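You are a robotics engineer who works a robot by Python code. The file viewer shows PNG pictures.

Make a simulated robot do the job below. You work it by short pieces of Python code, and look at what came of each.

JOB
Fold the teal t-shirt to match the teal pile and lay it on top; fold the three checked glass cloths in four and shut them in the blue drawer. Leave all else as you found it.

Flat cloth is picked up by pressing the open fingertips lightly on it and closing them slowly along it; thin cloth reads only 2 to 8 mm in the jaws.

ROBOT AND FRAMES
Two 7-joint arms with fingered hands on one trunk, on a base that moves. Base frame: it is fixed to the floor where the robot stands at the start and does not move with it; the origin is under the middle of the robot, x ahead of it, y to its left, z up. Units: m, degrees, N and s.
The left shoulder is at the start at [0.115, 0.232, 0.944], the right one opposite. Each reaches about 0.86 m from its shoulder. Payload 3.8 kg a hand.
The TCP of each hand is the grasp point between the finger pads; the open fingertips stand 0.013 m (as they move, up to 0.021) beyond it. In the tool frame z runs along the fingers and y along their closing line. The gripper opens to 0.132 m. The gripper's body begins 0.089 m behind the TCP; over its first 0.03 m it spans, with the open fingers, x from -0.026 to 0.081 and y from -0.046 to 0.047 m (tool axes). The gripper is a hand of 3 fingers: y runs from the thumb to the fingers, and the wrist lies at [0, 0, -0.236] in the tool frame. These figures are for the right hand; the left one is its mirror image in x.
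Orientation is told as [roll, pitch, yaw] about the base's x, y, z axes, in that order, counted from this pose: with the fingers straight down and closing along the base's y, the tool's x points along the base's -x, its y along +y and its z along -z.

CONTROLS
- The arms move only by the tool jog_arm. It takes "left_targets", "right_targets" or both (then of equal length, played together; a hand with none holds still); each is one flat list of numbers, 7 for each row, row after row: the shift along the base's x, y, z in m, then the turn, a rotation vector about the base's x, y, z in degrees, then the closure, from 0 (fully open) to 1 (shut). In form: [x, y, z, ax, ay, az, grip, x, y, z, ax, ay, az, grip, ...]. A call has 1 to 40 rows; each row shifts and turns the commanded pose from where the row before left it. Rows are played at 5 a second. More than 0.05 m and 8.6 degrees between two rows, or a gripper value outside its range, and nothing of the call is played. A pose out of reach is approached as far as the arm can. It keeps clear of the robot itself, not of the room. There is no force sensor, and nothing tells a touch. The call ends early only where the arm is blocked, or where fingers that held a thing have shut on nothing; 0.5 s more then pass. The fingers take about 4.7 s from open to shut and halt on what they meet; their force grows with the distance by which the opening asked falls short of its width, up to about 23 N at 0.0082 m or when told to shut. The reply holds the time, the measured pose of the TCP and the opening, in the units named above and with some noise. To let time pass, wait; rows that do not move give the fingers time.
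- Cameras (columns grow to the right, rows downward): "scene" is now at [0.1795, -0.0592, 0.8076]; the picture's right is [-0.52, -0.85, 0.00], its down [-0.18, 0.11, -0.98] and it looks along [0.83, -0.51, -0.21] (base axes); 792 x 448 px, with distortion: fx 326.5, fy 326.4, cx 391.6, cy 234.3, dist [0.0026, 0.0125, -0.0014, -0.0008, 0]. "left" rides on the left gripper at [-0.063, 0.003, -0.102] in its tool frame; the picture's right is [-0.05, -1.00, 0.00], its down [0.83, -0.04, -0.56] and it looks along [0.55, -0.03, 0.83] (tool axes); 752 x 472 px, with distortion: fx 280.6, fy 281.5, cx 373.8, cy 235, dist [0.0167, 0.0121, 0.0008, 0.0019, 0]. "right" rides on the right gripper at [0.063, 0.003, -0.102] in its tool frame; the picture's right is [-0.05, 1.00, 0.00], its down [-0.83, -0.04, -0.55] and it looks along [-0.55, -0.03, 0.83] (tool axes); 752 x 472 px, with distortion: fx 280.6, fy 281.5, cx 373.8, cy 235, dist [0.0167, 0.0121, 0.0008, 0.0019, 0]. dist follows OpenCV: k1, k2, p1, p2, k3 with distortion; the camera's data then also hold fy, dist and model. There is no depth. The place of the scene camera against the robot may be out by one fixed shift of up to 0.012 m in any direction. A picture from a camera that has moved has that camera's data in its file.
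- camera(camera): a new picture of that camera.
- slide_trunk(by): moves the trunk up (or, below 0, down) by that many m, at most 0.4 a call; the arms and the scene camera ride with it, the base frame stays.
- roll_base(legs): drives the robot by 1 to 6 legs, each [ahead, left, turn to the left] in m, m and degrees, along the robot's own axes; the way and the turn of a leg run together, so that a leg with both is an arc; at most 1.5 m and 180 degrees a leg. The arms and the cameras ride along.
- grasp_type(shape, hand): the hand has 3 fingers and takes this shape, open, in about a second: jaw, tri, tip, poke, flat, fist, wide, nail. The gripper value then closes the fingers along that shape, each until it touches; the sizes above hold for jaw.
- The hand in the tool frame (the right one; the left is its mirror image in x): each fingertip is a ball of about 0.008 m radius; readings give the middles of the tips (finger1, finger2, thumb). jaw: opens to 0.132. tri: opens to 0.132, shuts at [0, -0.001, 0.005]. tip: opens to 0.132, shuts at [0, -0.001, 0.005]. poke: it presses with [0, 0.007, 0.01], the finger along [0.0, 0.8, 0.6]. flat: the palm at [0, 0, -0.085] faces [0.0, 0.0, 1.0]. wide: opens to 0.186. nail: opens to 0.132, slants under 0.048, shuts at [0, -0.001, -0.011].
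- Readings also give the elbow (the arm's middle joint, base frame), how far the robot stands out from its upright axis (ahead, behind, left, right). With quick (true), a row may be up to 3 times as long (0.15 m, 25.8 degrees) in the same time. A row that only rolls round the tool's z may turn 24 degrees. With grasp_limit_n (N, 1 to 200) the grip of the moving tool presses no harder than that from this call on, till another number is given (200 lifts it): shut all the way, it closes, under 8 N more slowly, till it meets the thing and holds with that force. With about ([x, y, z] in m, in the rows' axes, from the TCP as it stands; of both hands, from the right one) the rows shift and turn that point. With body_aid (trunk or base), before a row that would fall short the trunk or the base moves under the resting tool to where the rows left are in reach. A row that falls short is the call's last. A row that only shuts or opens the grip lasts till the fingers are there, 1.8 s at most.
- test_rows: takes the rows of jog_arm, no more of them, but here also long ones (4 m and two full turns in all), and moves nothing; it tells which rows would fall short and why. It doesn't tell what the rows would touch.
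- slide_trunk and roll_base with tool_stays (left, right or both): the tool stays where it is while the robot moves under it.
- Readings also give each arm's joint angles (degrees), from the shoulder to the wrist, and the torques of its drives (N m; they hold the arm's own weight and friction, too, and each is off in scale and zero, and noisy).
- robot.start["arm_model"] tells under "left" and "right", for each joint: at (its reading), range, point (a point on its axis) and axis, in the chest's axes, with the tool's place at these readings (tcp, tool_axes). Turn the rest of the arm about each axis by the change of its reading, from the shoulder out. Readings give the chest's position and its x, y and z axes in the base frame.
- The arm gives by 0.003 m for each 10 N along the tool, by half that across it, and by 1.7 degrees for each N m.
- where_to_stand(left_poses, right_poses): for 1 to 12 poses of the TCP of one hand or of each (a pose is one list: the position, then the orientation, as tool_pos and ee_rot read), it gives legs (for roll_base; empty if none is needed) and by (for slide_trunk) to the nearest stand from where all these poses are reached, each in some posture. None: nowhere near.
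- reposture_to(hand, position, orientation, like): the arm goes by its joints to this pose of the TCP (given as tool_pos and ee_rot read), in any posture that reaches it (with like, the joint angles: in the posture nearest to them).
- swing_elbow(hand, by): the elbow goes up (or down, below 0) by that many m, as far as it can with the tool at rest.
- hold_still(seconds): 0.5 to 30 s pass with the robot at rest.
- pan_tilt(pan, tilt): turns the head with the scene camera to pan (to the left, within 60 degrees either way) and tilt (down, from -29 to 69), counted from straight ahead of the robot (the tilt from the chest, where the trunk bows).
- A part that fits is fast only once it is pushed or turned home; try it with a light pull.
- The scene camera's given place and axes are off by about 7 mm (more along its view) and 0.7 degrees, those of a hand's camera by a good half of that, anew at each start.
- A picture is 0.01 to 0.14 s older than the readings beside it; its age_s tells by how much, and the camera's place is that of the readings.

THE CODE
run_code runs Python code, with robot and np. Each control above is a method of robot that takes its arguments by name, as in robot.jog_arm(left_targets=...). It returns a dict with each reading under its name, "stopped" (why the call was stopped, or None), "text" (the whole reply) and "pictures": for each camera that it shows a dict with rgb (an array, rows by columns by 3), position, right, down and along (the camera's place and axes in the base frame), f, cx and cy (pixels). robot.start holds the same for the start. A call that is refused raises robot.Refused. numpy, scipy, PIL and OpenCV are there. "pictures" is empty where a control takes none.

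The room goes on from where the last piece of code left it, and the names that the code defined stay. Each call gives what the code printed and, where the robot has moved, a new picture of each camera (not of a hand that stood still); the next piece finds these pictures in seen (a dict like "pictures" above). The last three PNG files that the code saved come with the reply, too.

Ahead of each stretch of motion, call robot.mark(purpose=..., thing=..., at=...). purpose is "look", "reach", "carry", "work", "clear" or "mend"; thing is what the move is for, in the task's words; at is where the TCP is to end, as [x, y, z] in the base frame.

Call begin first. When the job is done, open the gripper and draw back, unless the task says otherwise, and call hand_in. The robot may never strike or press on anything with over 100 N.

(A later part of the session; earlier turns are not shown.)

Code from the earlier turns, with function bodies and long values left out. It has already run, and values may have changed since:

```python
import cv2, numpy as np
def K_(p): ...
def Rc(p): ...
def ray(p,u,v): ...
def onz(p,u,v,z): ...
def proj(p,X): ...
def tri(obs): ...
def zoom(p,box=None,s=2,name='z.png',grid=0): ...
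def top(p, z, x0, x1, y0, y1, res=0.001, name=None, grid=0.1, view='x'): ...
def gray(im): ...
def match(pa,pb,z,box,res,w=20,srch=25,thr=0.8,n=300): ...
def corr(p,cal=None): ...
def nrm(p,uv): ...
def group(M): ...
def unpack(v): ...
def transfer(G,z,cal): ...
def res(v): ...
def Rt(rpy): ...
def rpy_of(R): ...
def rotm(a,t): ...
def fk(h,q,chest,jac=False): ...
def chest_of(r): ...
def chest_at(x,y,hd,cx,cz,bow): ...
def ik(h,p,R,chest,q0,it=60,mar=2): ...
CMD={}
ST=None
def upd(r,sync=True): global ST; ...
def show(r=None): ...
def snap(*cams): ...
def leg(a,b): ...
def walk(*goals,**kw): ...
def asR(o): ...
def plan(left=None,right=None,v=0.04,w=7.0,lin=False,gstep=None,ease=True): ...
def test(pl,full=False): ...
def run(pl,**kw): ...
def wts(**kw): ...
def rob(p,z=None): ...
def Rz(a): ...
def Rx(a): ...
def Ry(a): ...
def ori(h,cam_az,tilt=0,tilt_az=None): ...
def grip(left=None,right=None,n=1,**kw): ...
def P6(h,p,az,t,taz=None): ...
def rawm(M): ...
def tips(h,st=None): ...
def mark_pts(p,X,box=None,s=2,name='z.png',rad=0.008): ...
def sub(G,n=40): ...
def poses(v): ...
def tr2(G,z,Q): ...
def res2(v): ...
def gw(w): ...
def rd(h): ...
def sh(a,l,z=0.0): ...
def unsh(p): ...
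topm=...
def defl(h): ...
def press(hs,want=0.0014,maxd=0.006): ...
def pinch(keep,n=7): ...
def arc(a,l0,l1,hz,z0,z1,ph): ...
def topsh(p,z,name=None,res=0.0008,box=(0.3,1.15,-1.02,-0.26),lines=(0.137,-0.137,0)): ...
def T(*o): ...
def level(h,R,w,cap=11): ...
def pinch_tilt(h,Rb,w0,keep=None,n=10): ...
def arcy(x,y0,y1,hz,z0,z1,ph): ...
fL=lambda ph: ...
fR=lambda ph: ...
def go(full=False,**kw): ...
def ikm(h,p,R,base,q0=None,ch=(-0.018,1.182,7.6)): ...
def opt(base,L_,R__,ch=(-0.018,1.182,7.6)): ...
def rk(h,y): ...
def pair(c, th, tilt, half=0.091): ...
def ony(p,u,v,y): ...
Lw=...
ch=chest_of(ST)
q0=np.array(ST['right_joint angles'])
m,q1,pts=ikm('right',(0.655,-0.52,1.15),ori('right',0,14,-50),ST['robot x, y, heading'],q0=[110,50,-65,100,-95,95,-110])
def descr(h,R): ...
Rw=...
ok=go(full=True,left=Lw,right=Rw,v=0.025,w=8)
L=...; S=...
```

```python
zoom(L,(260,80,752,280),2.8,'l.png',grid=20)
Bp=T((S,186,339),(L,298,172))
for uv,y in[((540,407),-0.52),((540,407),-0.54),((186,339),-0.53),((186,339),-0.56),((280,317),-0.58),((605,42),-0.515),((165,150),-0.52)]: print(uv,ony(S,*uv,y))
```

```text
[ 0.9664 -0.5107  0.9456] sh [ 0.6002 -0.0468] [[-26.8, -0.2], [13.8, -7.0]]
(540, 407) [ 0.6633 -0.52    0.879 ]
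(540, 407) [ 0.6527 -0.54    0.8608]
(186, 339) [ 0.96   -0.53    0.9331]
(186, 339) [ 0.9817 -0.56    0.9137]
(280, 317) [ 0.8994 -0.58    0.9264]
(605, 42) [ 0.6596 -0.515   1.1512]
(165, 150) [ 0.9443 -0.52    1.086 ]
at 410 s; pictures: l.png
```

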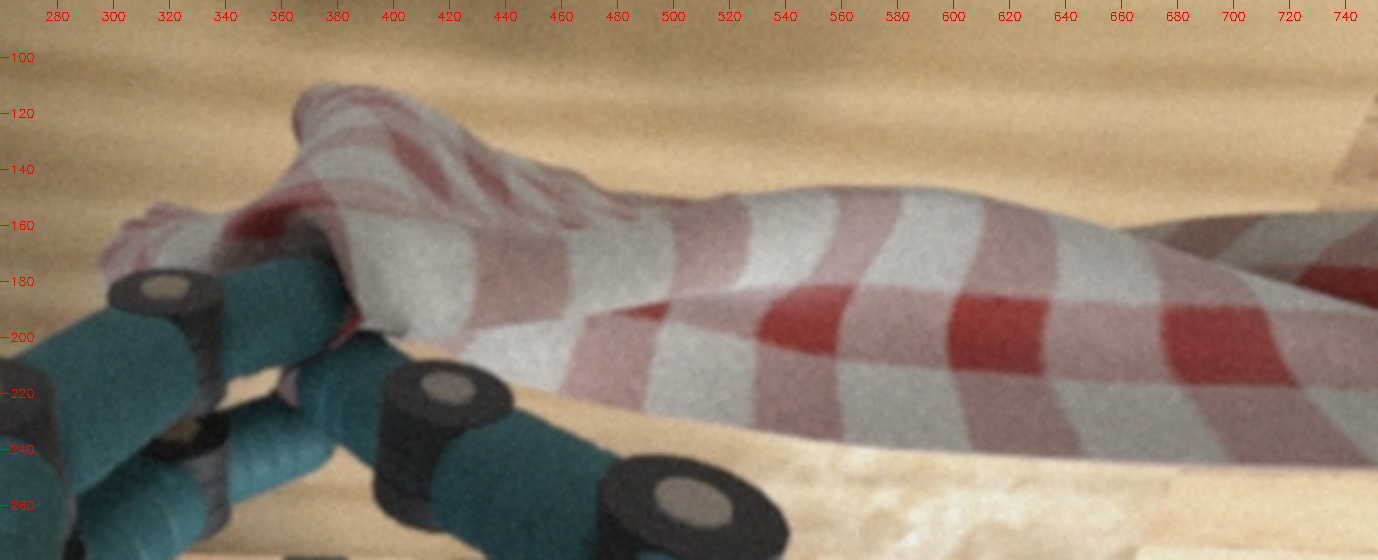

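```python
robot.mark(purpose='work',thing='red checked glass cloth: lay and fold in half',at=[1.047,-0.50,0.82])
walk((0.91,-0.085,-90))
ok=go(full=True,left=[((1.046,-0.475,1.055),ori('left',-90,0))],right=[((0.772,-0.485,1.095),ori('right',0,10,-50))],v=0.02,w=6)
upd(robot.pan_tilt(pan=0,tilt=36),sync=False)
S,L,R_=snap('scene','left','right');rd('left');rd('right');show()
```

```text
7 rows; every row is in reach
left fingertips at the last pose, as now bent (base frame): [[1.051, -0.487, 1.051], [1.05, -0.463, 1.051], [1.042, -0.475, 1.054]]
right fingertips at the last pose, as now bent (base frame): [[0.784, -0.486, 1.093], [0.76, -0.481, 1.091], [0.772, -0.489, 1.095]]
left cmd [ 1.046 -0.475  1.055] meas [1.0455, -0.4748, 1.0552] [-0.1, 0.2, -90.2] w 0.0009 tq [9.47, 4.31, 6.03, -1.53, -0.08, 0.82, 0.09] tips [[-0.0129, 0.0043, 0.0041], [0.0117, 0.0041, 0.0038], [-0.0007, -0.0037, 0.0012]]
right cmd [ 0.772 -0.485  1.095] meas [0.7726, -0.4848, 1.0951] [7.7, 6.5, -179.5] w 0.0 tq [14.16, 1.61, 4.26, -3.39, -0.44, 0.6, 0.11] tips [[0.0125, -0.0015, 0.0035], [-0.0126, -0.0048, 0.0017], [0.0003, 0.0035, 0.0012]]
left [1.0455, -0.4748, 1.0552] [-0.1, 0.2, -90.2] w 0.0009 q [102.2, 61.3, -74.7, 112.8, -73.8, 89.5, -16.4] elb [1.3239, -0.3651, 1.286]
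right [0.7726, -0.4848, 1.0951] [7.7, 6.5, -179.5] w 0.0 q [129.3, 69.0, -103.9, 116.7, -64.4, 67.3, -114.6] elb [0.4928, -0.303, 1.3829]
t 415.7 base [0.9143, -0.0808, -90.4] out [0.48, 0.28, 0.48, 0.49] chest [0.9122, -0.0639, 1.182] bow 7.5 trunk [-0.48, 0.002]
at 416 s; pictures: scene, right, left
```

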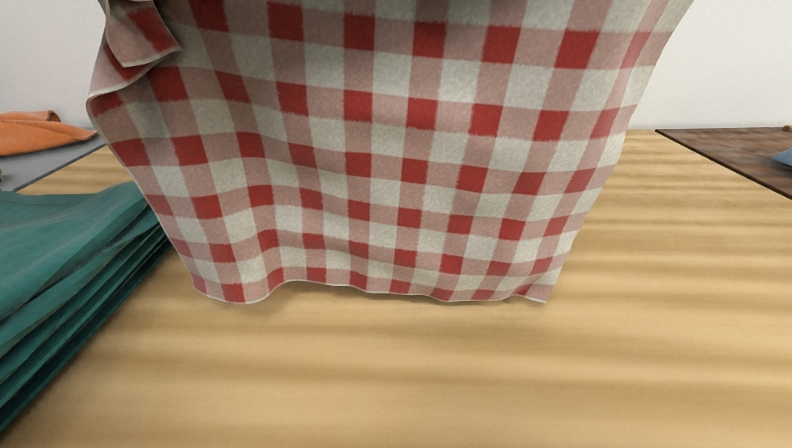

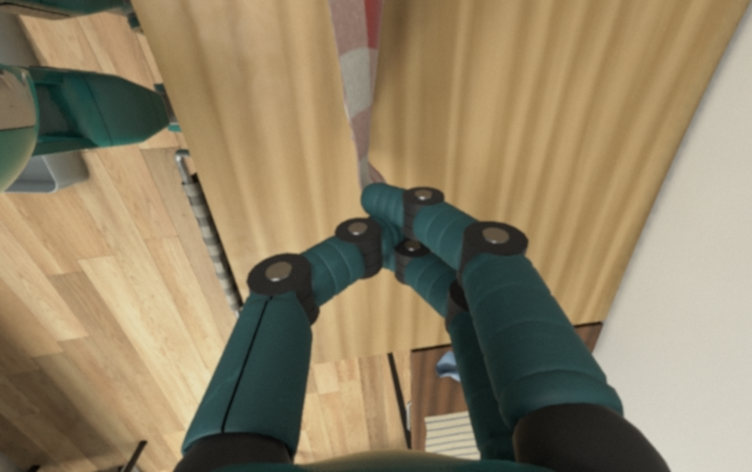

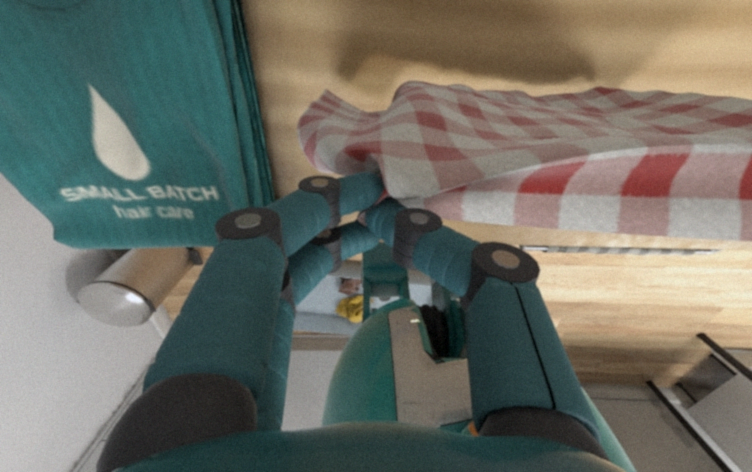

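```python
Lw=[((1.042,-0.49,1.03),),((1.042,-0.555,0.985),),((1.042,-0.63,0.928),)]
Rw=[((0.774,-0.50,1.068),),((0.773,-0.57,1.018),),((0.772,-0.645,0.955),ori('right',0,8,-50))]
ok=go(full=True,left=Lw,right=Rw,v=0.018,w=6)
S,L,R_=snap('scene','left','right');rd('left');rd('right')
box=(0.70,1.18,-0.72,-0.38)
top(S,0.803,*box,0.0005,'s.png',view='y',grid=0.05)
```

```text
13 rows; every row is in reach
left fingertips at the last pose, as now bent (base frame): [[1.046, -0.642, 0.924], [1.046, -0.618, 0.924], [1.038, -0.63, 0.927]]
right fingertips at the last pose, as now bent (base frame): [[0.784, -0.645, 0.952], [0.76, -0.641, 0.952], [0.772, -0.649, 0.955]]
left cmd [ 1.042 -0.63   0.928] meas [1.0419, -0.63, 0.9284] [0.1, 0.2, -90.2] w 0.0009 tq [12.62, 6.35, 6.72, -0.29, -0.16, 0.11, 0.13] tips [[-0.0128, 0.0053, 0.0043], [0.0117, 0.0041, 0.0038], [-0.0007, -0.0037, 0.0012]]
right cmd [ 0.772 -0.645  0.955] meas [0.7721, -0.6452, 0.9557] [6.2, 5.2, -179.9] w 0.0 tq [19.86, 4.43, 4.46, -2.98, -0.29, -0.08, 0.08] tips [[0.0119, -0.002, 0.0036], [-0.0126, -0.0048, 0.0017], [-0.0002, 0.0049, 0.0008]]
at 420 s; pictures: scene, right, left, s.png
```

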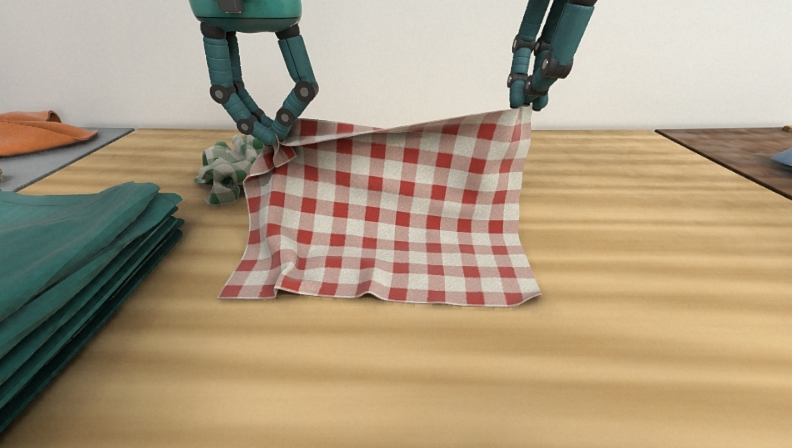

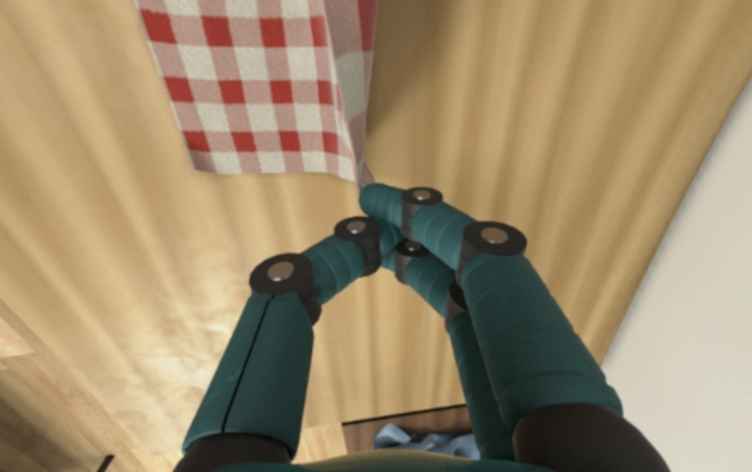

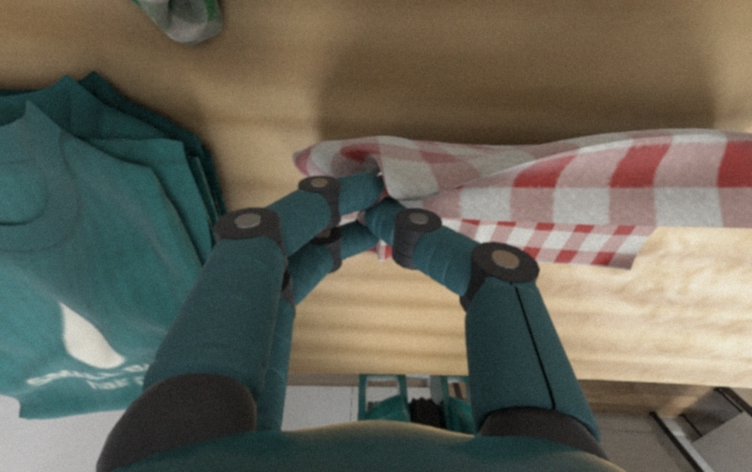

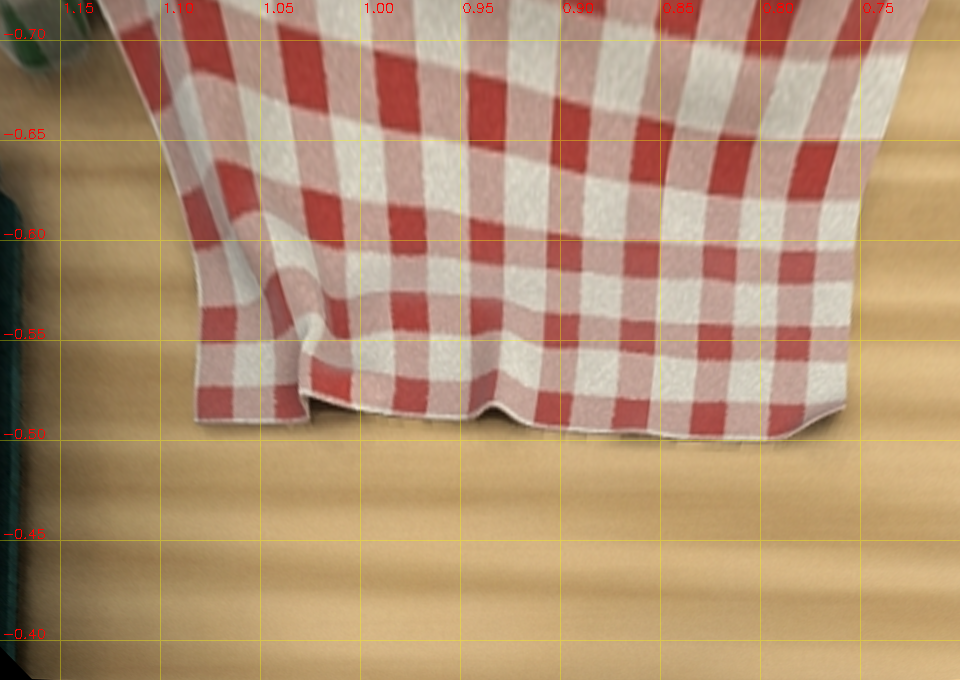

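```python
Lw=[((1.042,-0.595,0.915),),((1.042,-0.545,0.885),),((1.042,-0.52,0.85),),((1.042,-0.515,0.822),ori('left',-90,3))]
Rw=[((0.772,-0.60,0.938),ori('right',0,12,-70)),((0.772,-0.54,0.895),ori('right',0,20,-80)),((0.772,-0.508,0.85),ori('right',0,26,-85)),((0.772,-0.502,0.824),ori('right',0,28,-88))]
ok=go(full=True,left=Lw,right=Rw,v=0.016,w=6)
S,L,R_=snap('scene','left','right');rd('left');rd('right')
box=(0.70,1.18,-0.72,-0.38)
top(S,0.808,*box,0.0005,'s.png',view='y',grid=0.05);zoom(S,(170,130,620,350),3,'s2.png')
```

```text
14 rows; every row is in reach
left fingertips at the last pose, as now bent (base frame): [[1.047, -0.527, 0.819], [1.046, -0.503, 0.818], [1.038, -0.515, 0.821]]
right fingertips at the last pose, as now bent (base frame): [[0.784, -0.502, 0.82], [0.76, -0.499, 0.82], [0.771, -0.507, 0.826]]
left cmd [ 1.042 -0.515  0.822] meas [1.0421, -0.5149, 0.8224] [0.2, -2.8, -90.1] w 0.0009 tq [10.79, 4.69, 7.13, 0.49, 0.06, -0.06, -0.01] tips [[-0.0128, 0.0053, 0.0043], [0.0117, 0.0041, 0.0038], [-0.0007, -0.0037, 0.0012]]
right cmd [ 0.772 -0.502  0.824] meas [0.7715, -0.5022, 0.8243] [27.9, 0.9, -179.8] w 0.0 tq [15.68, 3.22, 3.96, 0.85, -0.43, 0.36, 0.17] tips [[0.0128, -0.0014, 0.0034], [-0.0121, -0.0038, 0.001], [0.0, -0.0012, -0.0019]]
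at 424 s; pictures: scene, right, left, s.png, s2.png
```

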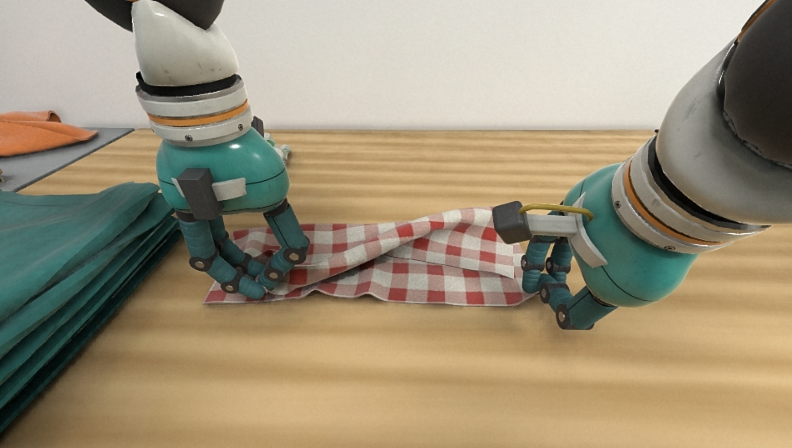

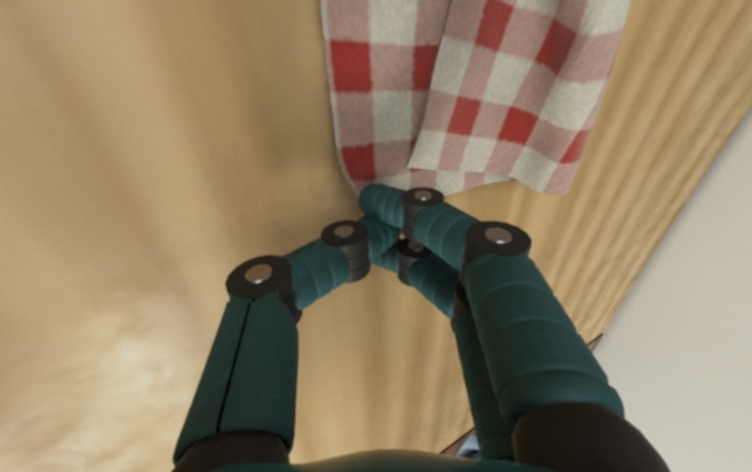

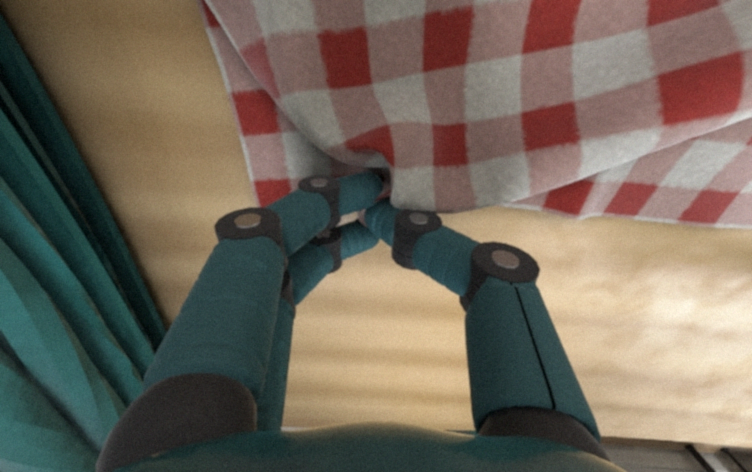

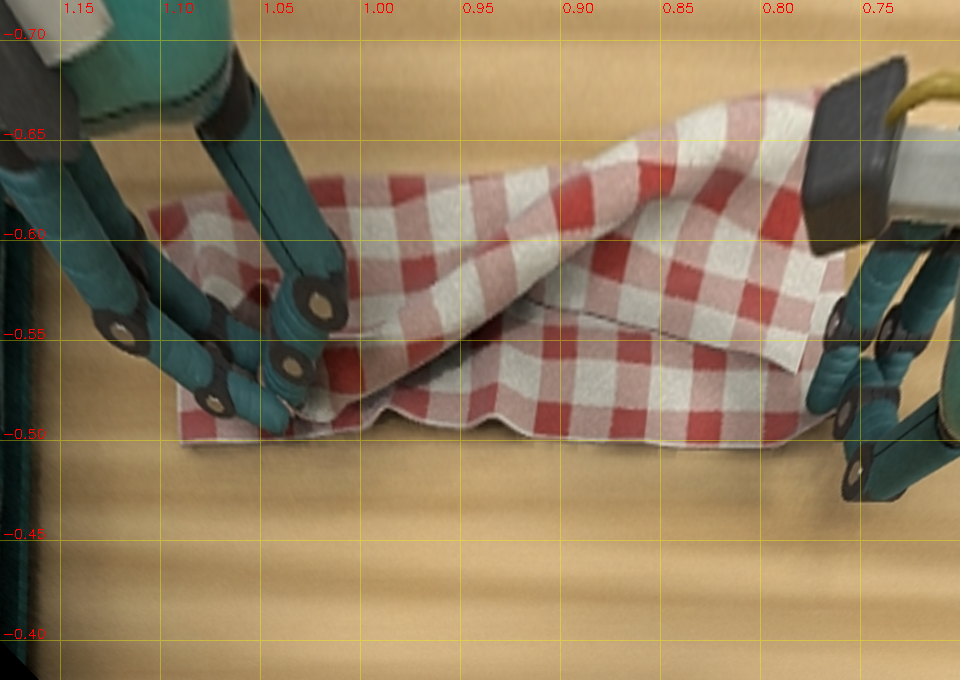

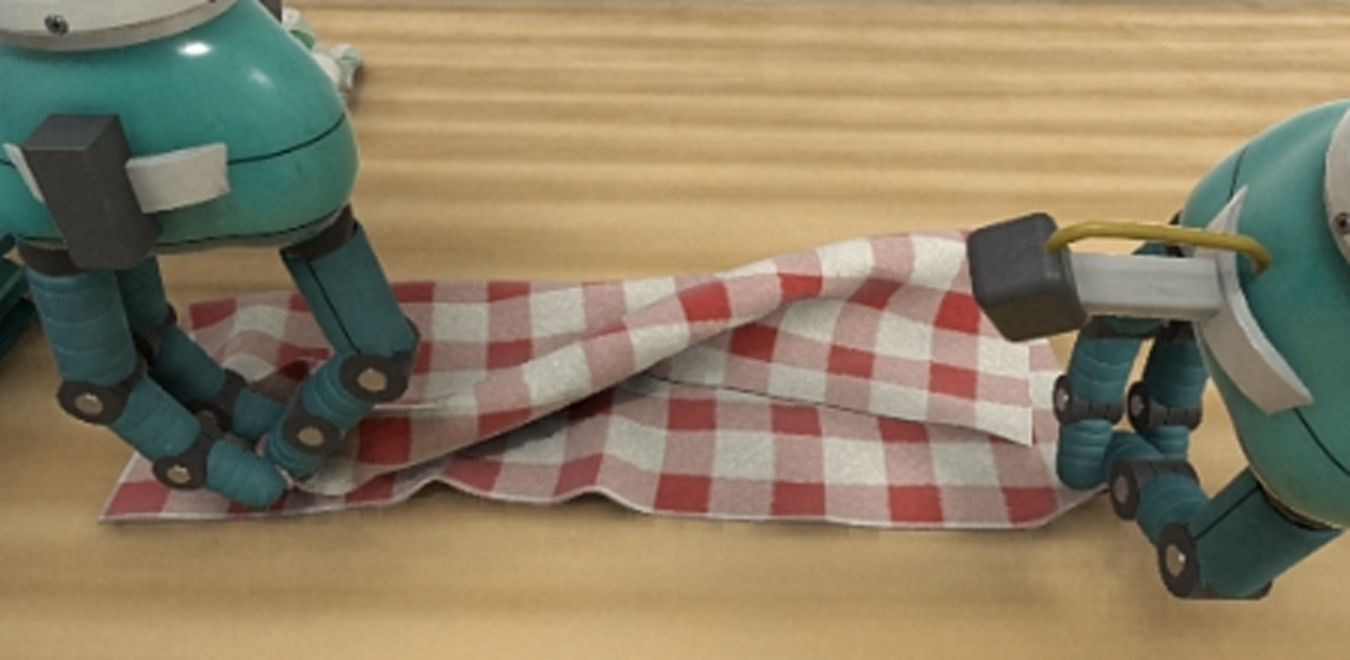

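```python
print(onz(R_,408,168,0.805),onz(R_,445,20,0.806),onz(R_,365,192,0.81));T((S,514,278),(R_,408,168))
robot.mark(purpose='mend',thing='red checked glass cloth, dropped corner',at=[0.818,-0.565,0.815])
Lw=[((1.03,-0.514,0.832),),((1.012,-0.513,0.826),ori('left',-90,0)),((1.012,-0.513,0.8145),)]
Rw=[((0.772,-0.505,0.862),ori('right',-15,22,-88),gw(0.015)),((0.80,-0.545,0.868),ori('right',-60,8,-90),gw(0.03)),((0.818,-0.564,0.858),ori('right',-92,0),gw(0.034))]
ok=go(full=True,left=Lw,right=Rw,v=0.02,w=8,gstep=0.05)
press(['left'],want=0.0016,maxd=0.004)
S,L,R_=snap('scene','left','right');rd('left')
topm(R_,0.806,(0.72,0.96,-0.66,-0.47),0.00025,tips('right'),'r.png');zoom(S,(170,130,620,350),3,'s2.png')
```

```text
[ 0.7861 -0.5294  0.805 ] [ 0.8455 -0.546   0.806 ] [ 0.782  -0.5018  0.81  ]
[ 0.7935 -0.5146  0.8267] sh [ 0.4272 -0.0498] [[-2.3, -0.0], [-0.4, 5.2]]
14 rows; every row is in reach
left fingertips at the last pose, as now bent (base frame): [[1.017, -0.525, 0.811], [1.016, -0.501, 0.811], [1.008, -0.513, 0.814]]
right fingertips at the last pose, as now bent (base frame): [[0.819, -0.577, 0.855], [0.822, -0.553, 0.857], [0.818, -0.564, 0.86]]
defl {'left': (np.float64(0.8145), np.float64(0.001))}
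defl {'left': (np.float64(0.8133), np.float64(0.0013))}
left cmd [ 1.012  -0.513   0.8133] meas [1.012, -0.5135, 0.8146] [0.2, -0.1, -90.0] w 0.0009 tq [10.83, 4.44, 6.58, -0.18, -0.06, -0.18, 0.01] tips [[-0.0128, 0.0053, 0.0043], [0.0117, 0.0041, 0.0038], [-0.0007, -0.0037, 0.0012]]
at 427 s; pictures: scene, right, left, r.png, s2.png
```

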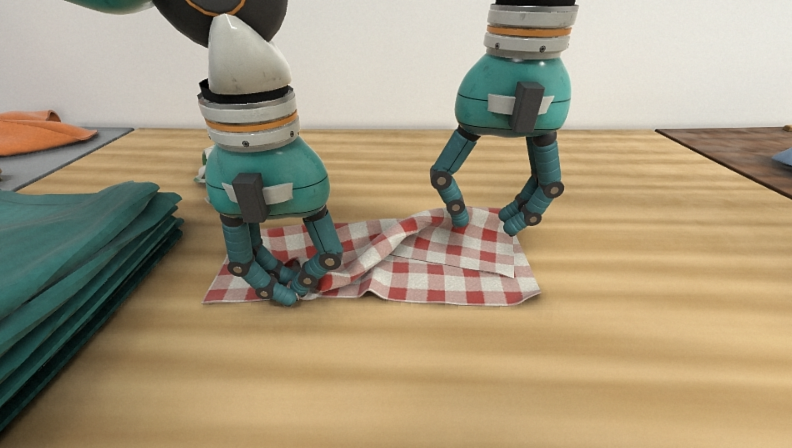

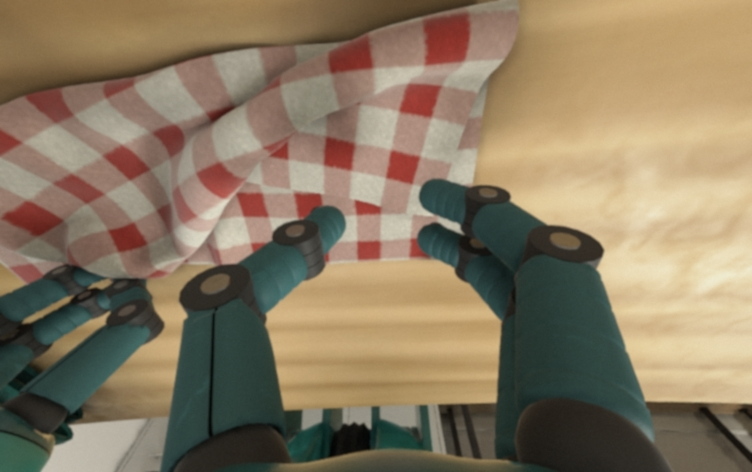

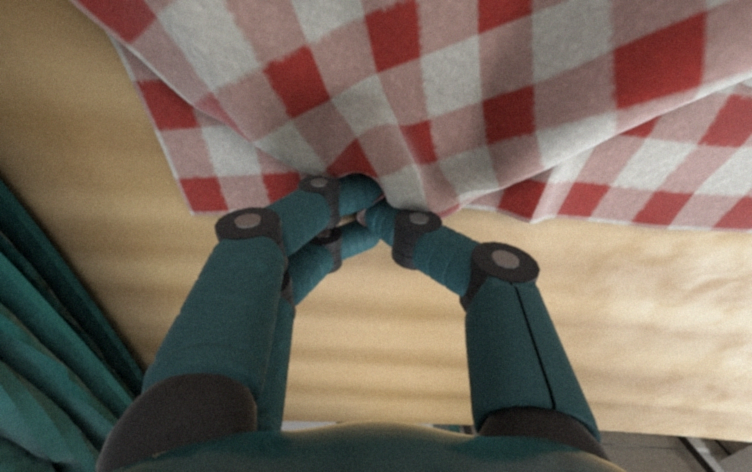

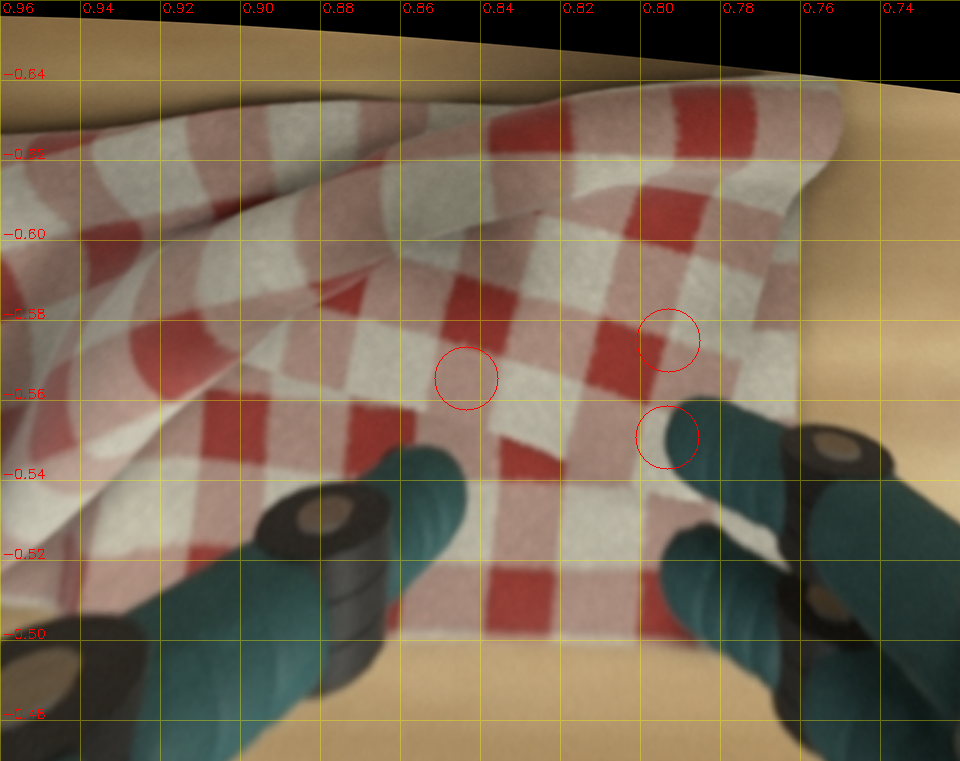

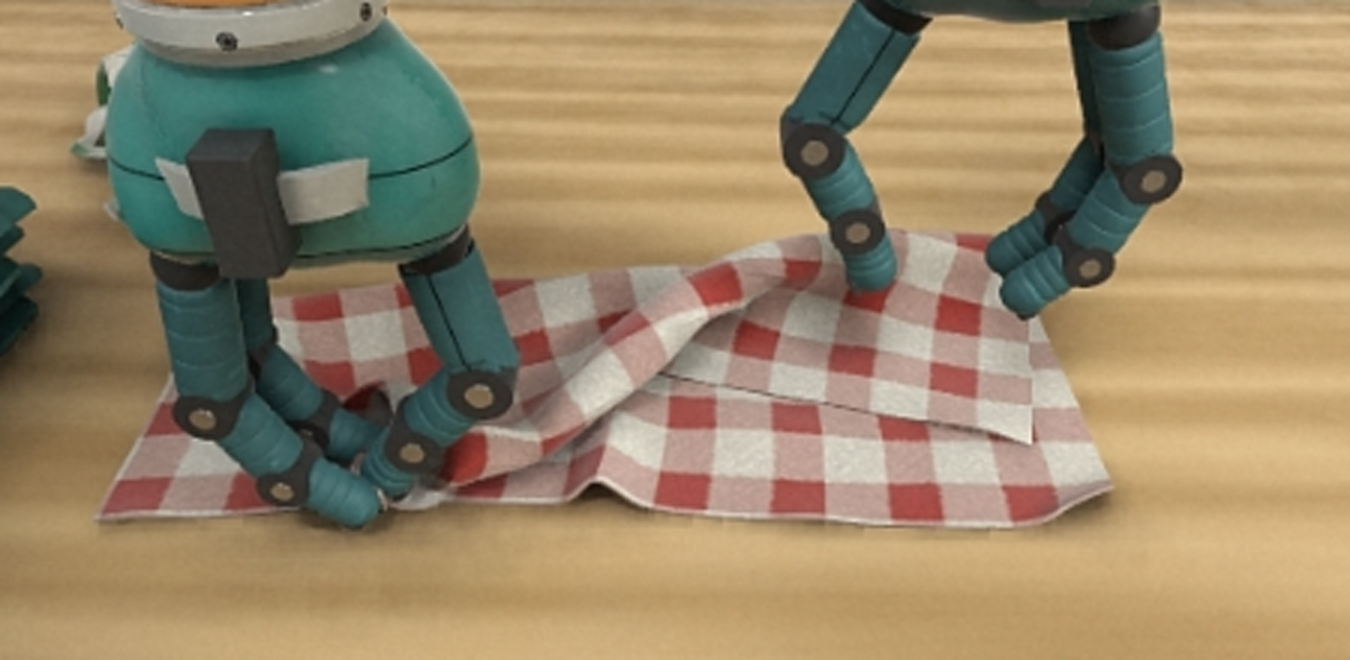

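```python
ok=go(right=[((0.818,-0.563,0.83),),((0.818,-0.563,0.8175),)],v=[0.02,0.007])
press(['right'],want=0.0012,maxd=0.005)
ok=go(right=[(CMD['right'][0]+[-0.012,0,0],)],v=0.005)
pinch(dict(right='fingers'),n=8)
ok=go(right=[(CMD['right'][0]+[0,0.003,0.022],)],v=0.008)
S,R_=snap('scene','right');rd('right');rd('left')
zoom(R_,(180,20,560,300),3,'r.png');zoom(S,(170,130,620,350),3,'s2.png')
```

```text
defl {'right': (np.float64(0.8175), np.float64(0.0008))}
right cmd [ 0.7916 -0.5625  0.8175] meas [0.7914, -0.5626, 0.8179] [-0.4, -0.3, 87.9] w 0.0 tq [19.85, 4.27, 4.66, -1.04, -0.15, -0.01, 0.11] tips [[0.0122, 0.0018, 0.0045], [-0.0116, 0.0014, 0.0049], [-0.0001, -0.0019, 0.0022]]
right cmd [ 0.7916 -0.5595  0.8395] meas [0.7914, -0.5596, 0.8396] [0.1, -0.2, 87.9] w 0.0 tq [20.53, 4.73, 4.75, -0.48, -0.18, 0.0, 0.15] tips [[0.0126, 0.0041, 0.0047], [-0.0122, 0.0039, 0.0053], [0.0002, -0.0038, 0.0028]]
left cmd [ 1.012  -0.513   0.8133] meas [1.0122, -0.5135, 0.8143] [0.2, 0.0, -90.0] w 0.0009 tq [11.66, 4.61, 6.86, 0.36, -0.05, 0.07, 0.02] tips [[-0.0128, 0.0053, 0.0043], [0.0117, 0.0041, 0.0038], [-0.0007, -0.0037, 0.0012]]
at 434 s; pictures: scene, right, r.png, s2.png
```

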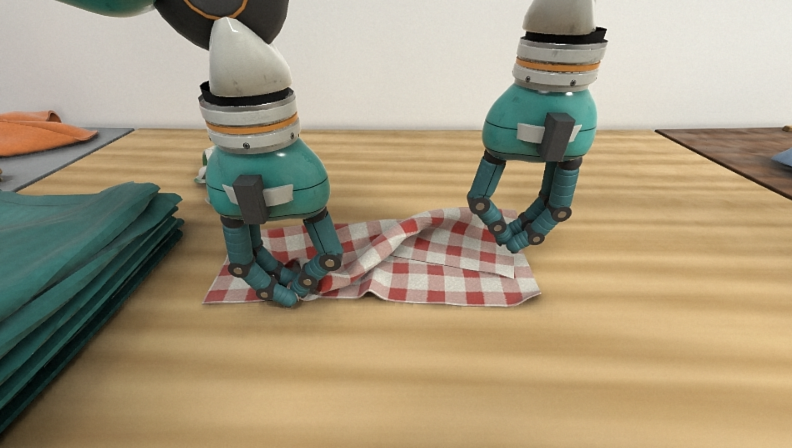

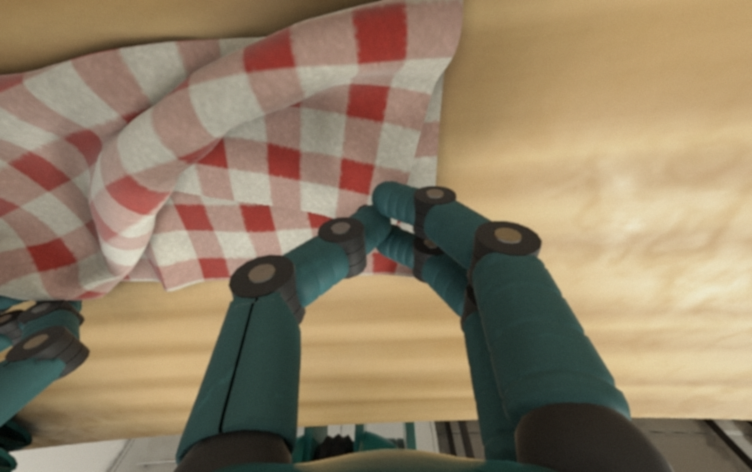

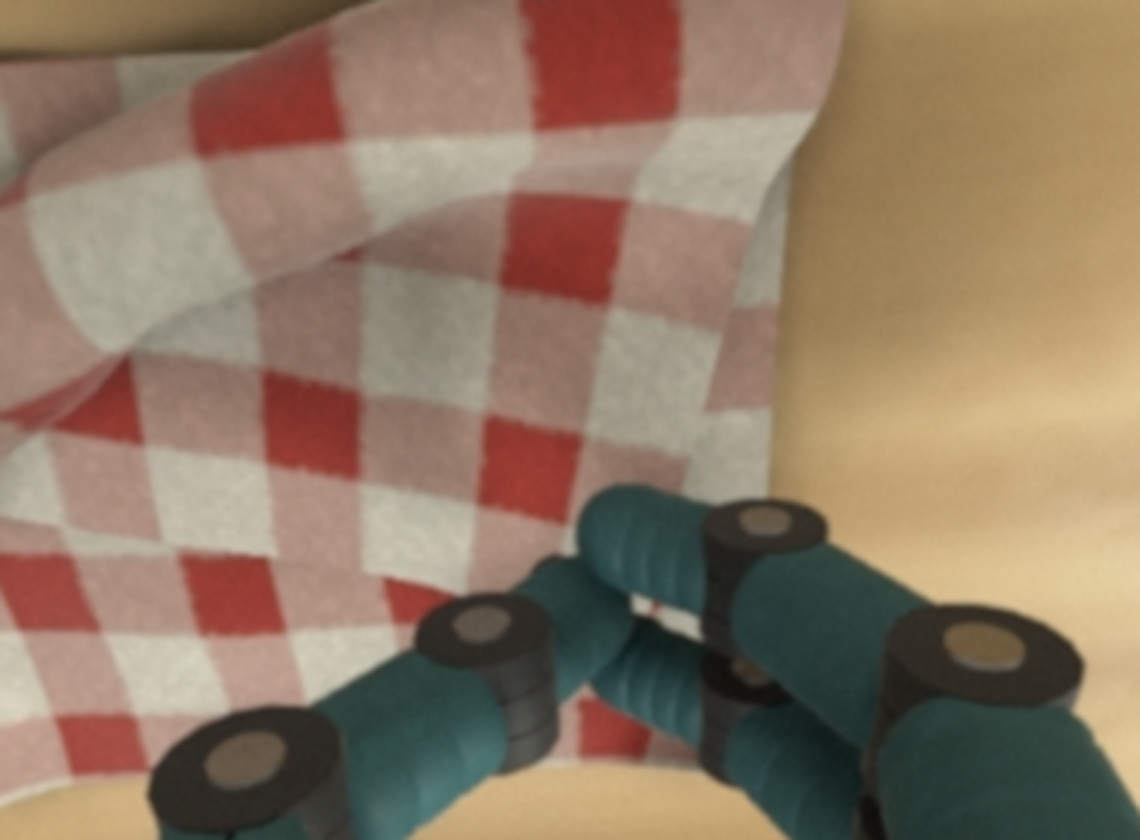

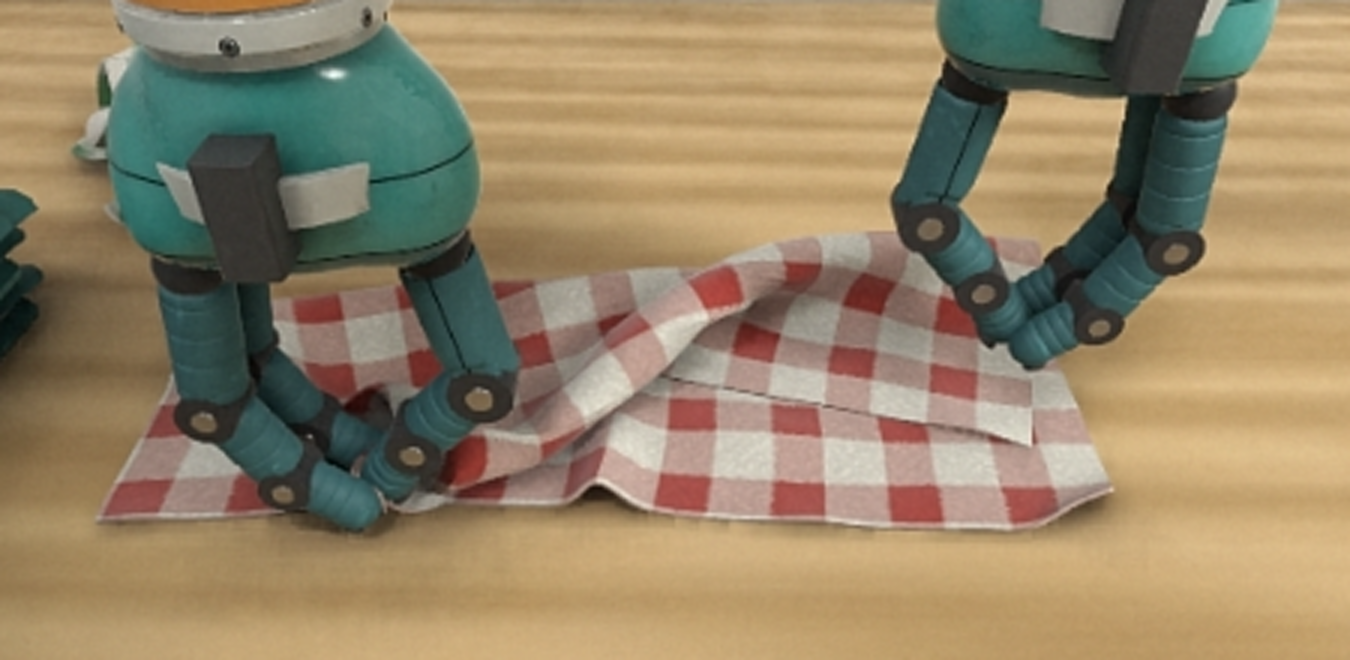

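```python
ok=go(right=[((0.818,-0.563,0.83),None,gw(0.034)),((0.818,-0.563,0.8135),)],v=[0.01,0.007],gstep=0.045)
print(defl('right'),ST['right_joint torques'])
press(['right'],want=0.0016,maxd=0.004)
R_=snap('right');zoom(R_,(180,20,560,300),3,'r.png');rd('right')
```

```text
0.00039999999999995595 [20.4, 4.59, 4.72, -0.37, -0.19, -0.09, 0.15]
defl {'right': (np.float64(0.8135), np.float64(0.0004))}
defl {'right': (np.float64(0.811), np.float64(0.0022))}
right cmd [ 0.818 -0.563  0.811] meas [0.8178, -0.5628, 0.8132] [0.1, -0.1, 87.9] w 0.0346 tq [17.89, 3.84, 4.02, -1.03, -0.14, -0.14, 0.07] tips [[0.0114, 0.0247, 0.0051], [-0.0119, 0.0256, 0.0058], [0.0003, -0.0266, 0.0038]]
at 436 s; pictures: scene, right, r.png
```

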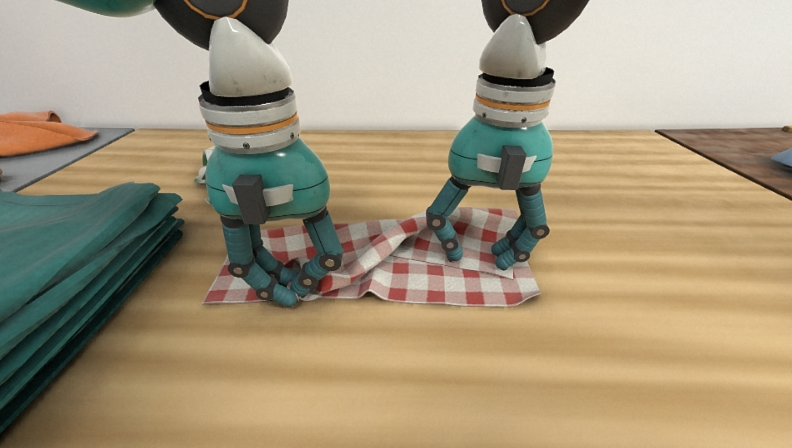

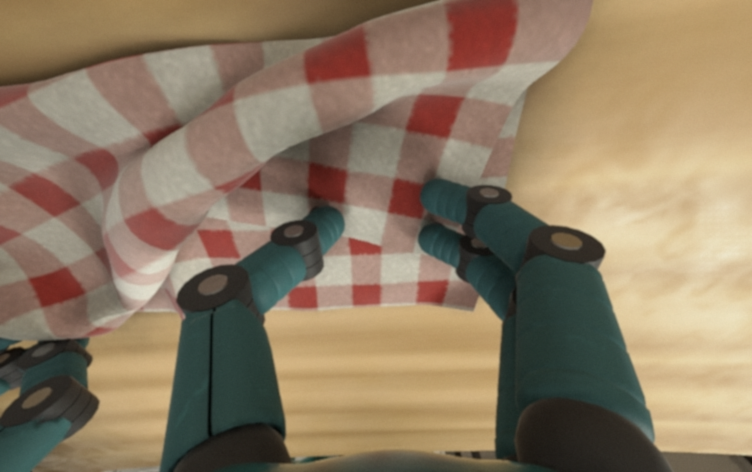

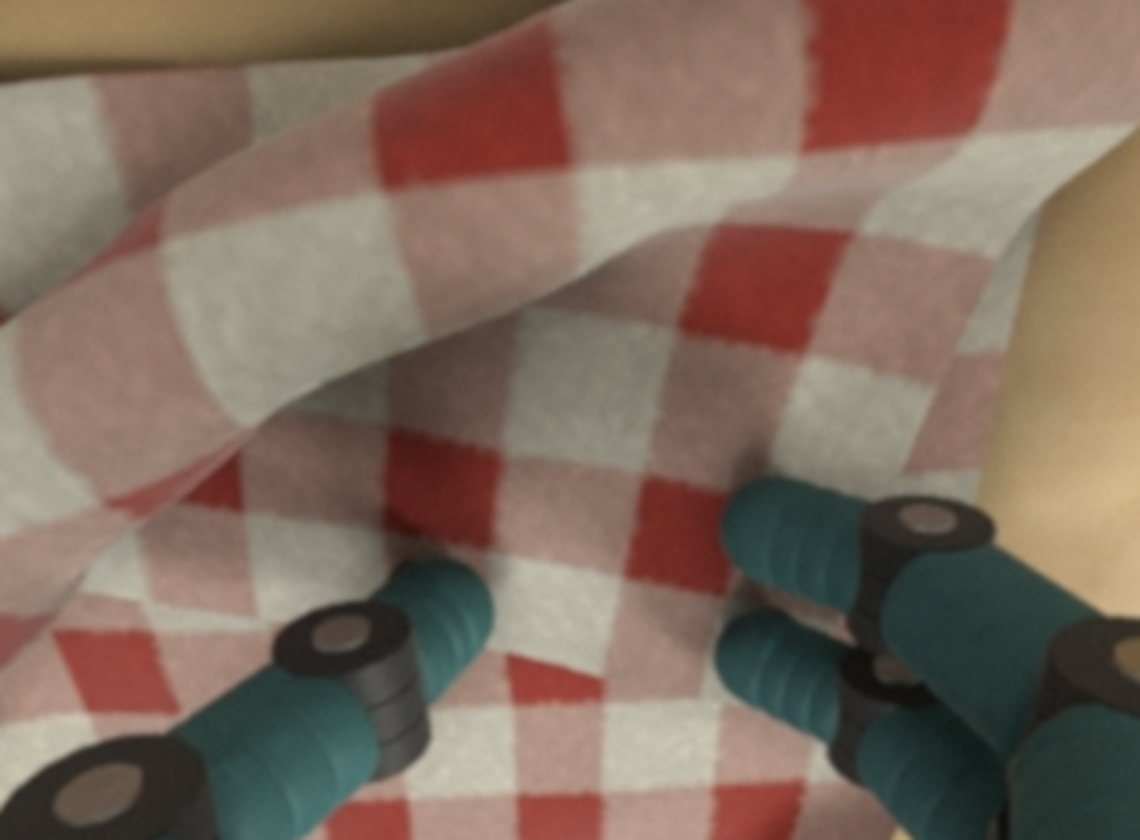

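```python
ok=go(left=[(CMD['left'][0]+[0,0,-0.001],)],right=[(CMD['right'][0]+[-0.012,0,0.0004],)],v=0.005)
pinch(dict(right='fingers'),n=8)
ok=go(right=[(CMD['right'][0]+[0,0.003,0.025],)],v=0.008)
S,R_=snap('scene','right');rd('right');rd('left')
zoom(R_,(180,20,560,300),3,'r.png');zoom(S,(170,130,620,350),3,'s2.png')
```

```text
right cmd [ 0.7915 -0.5625  0.8114] meas [0.7915, -0.5624, 0.8125] [0.1, -0.2, 87.9] w 0.0053 tq [19.44, 4.77, 4.14, -0.78, -0.19, 0.22, 0.15] tips [[0.0124, 0.0038, 0.0017], [-0.0127, 0.0057, 0.003], [-0.001, -0.0047, 0.0005]]
right cmd [ 0.7915 -0.5595  0.8364] meas [0.7915, -0.5596, 0.837] [0.1, -0.1, 87.9] w 0.003 tq [19.62, 4.61, 4.7, -0.97, -0.09, 0.04, 0.08] tips [[0.0115, 0.0, 0.0012], [-0.0127, 0.0057, 0.003], [-0.0005, -0.0019, 0.0003]]
left cmd [ 1.012  -0.513   0.8123] meas [1.0121, -0.5131, 0.8137] [0.2, -0.1, -90.0] w 0.0009 tq [10.89, 3.61, 6.39, 0.0, 0.08, 0.03, 0.02] tips [[-0.0128, 0.0053, 0.0043], [0.0117, 0.0041, 0.0038], [-0.0007, -0.0037, 0.0012]]
at 442 s; pictures: scene, right, r.png, s2.png
```

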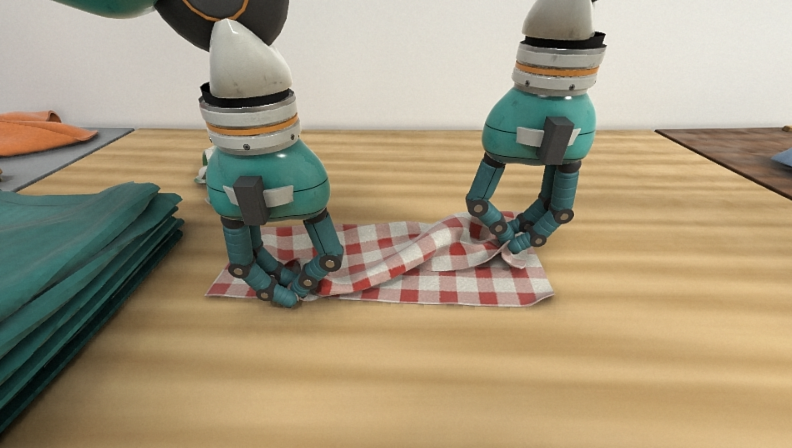

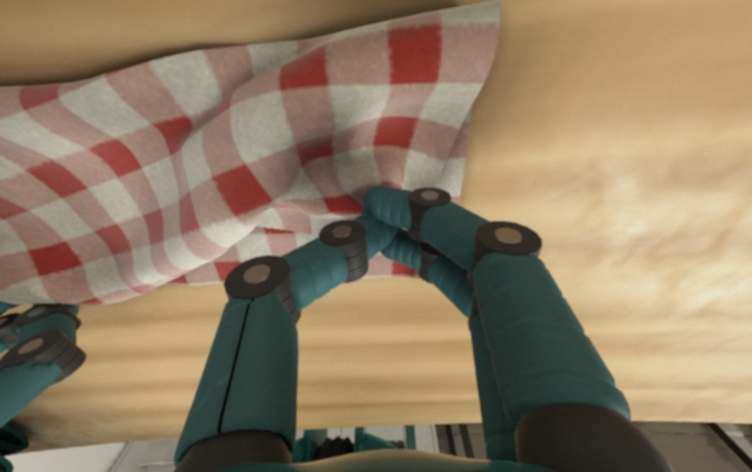

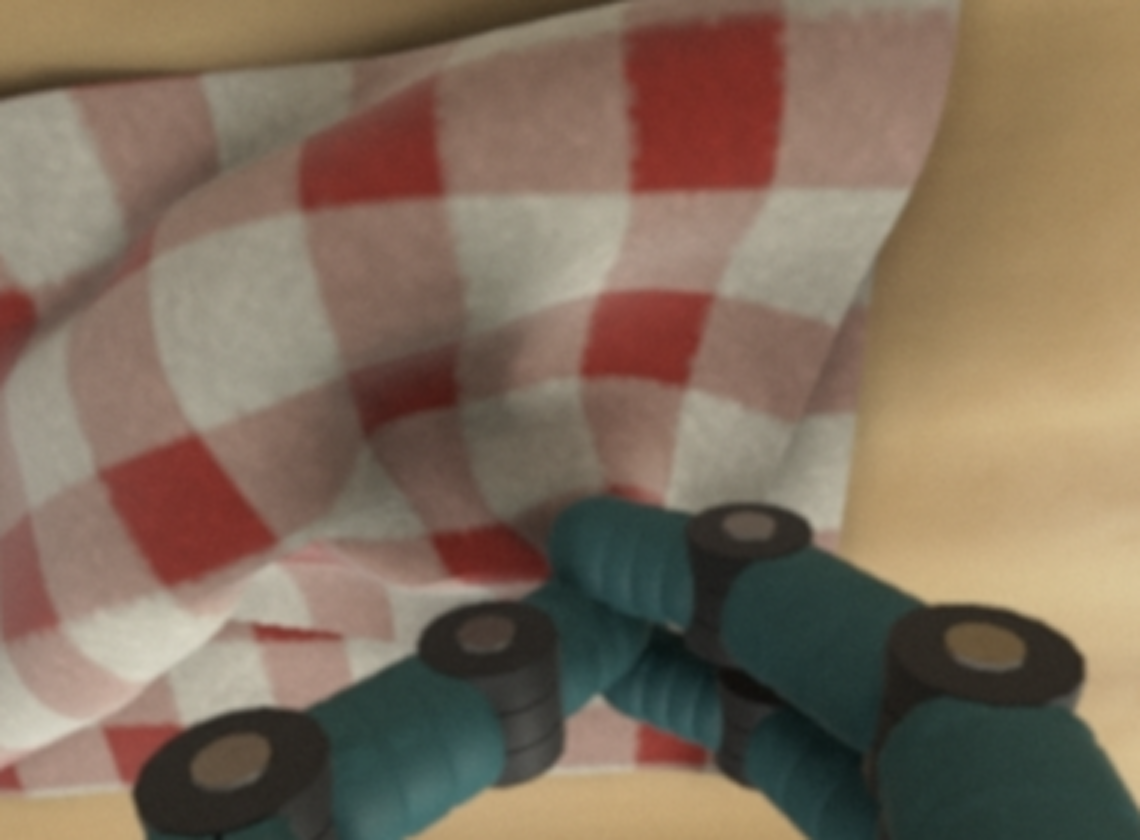

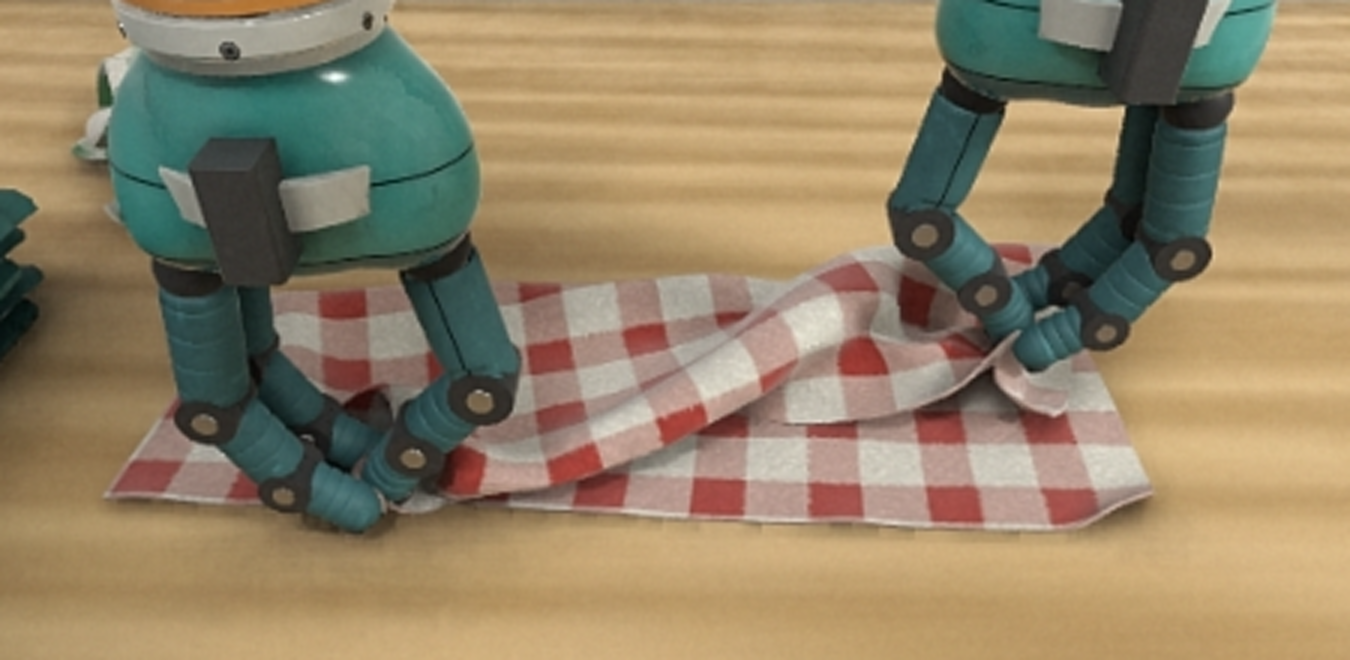

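```python
print([np.round(onz(S,u,v,0.802),3) for u,v in[(205,295),(300,298),(400,303),(525,306),(554,295)]])
Lw=[((1.018,-0.52,0.84),),((1.028,-0.535,0.875),),((1.03,-0.515,0.85),),((1.03,-0.512,0.824),)]
Rw=[((0.795,-0.555,0.85),),((0.803,-0.545,0.878),ori('right',-90,0)),((0.805,-0.522,0.852),),((0.805,-0.517,0.826),)]
ok=go(left=Lw,right=Rw,v=0.014)
S,L,R_=snap('scene','left','right');rd('right');rd('left')
top(S,0.806,*box,0.0005,'s.png',view='y',grid=0.05);zoom(S,(170,130,620,350),3,'s2.png')
```

```text
[array([ 1.097, -0.514,  0.802]), array([ 1.001, -0.51 ,  0.802]), array([ 0.901, -0.504,  0.802]), array([ 0.779, -0.501,  0.802]), array([ 0.745, -0.516,  0.802])]
right cmd [ 0.805 -0.517  0.826] meas [0.8044, -0.5168, 0.8263] [0.0, 0.0, 89.9] w 0.003 tq [18.12, 4.29, 4.66, -0.51, -0.22, -0.1, 0.09] tips [[0.0115, 0.0, 0.0012], [-0.0127, 0.0057, 0.003], [-0.0005, -0.0019, 0.0003]]
left cmd [ 1.03  -0.512  0.824] meas [1.0306, -0.5126, 0.8248] [0.2, 0.0, -90.0] w 0.0009 tq [11.28, 4.46, 6.9, -0.09, 0.03, -0.14, -0.05] tips [[-0.0128, 0.0053, 0.0043], [0.0117, 0.0041, 0.0038], [-0.0007, -0.0037, 0.0012]]
at 444 s; pictures: scene, right, left, s.png, s2.png
```

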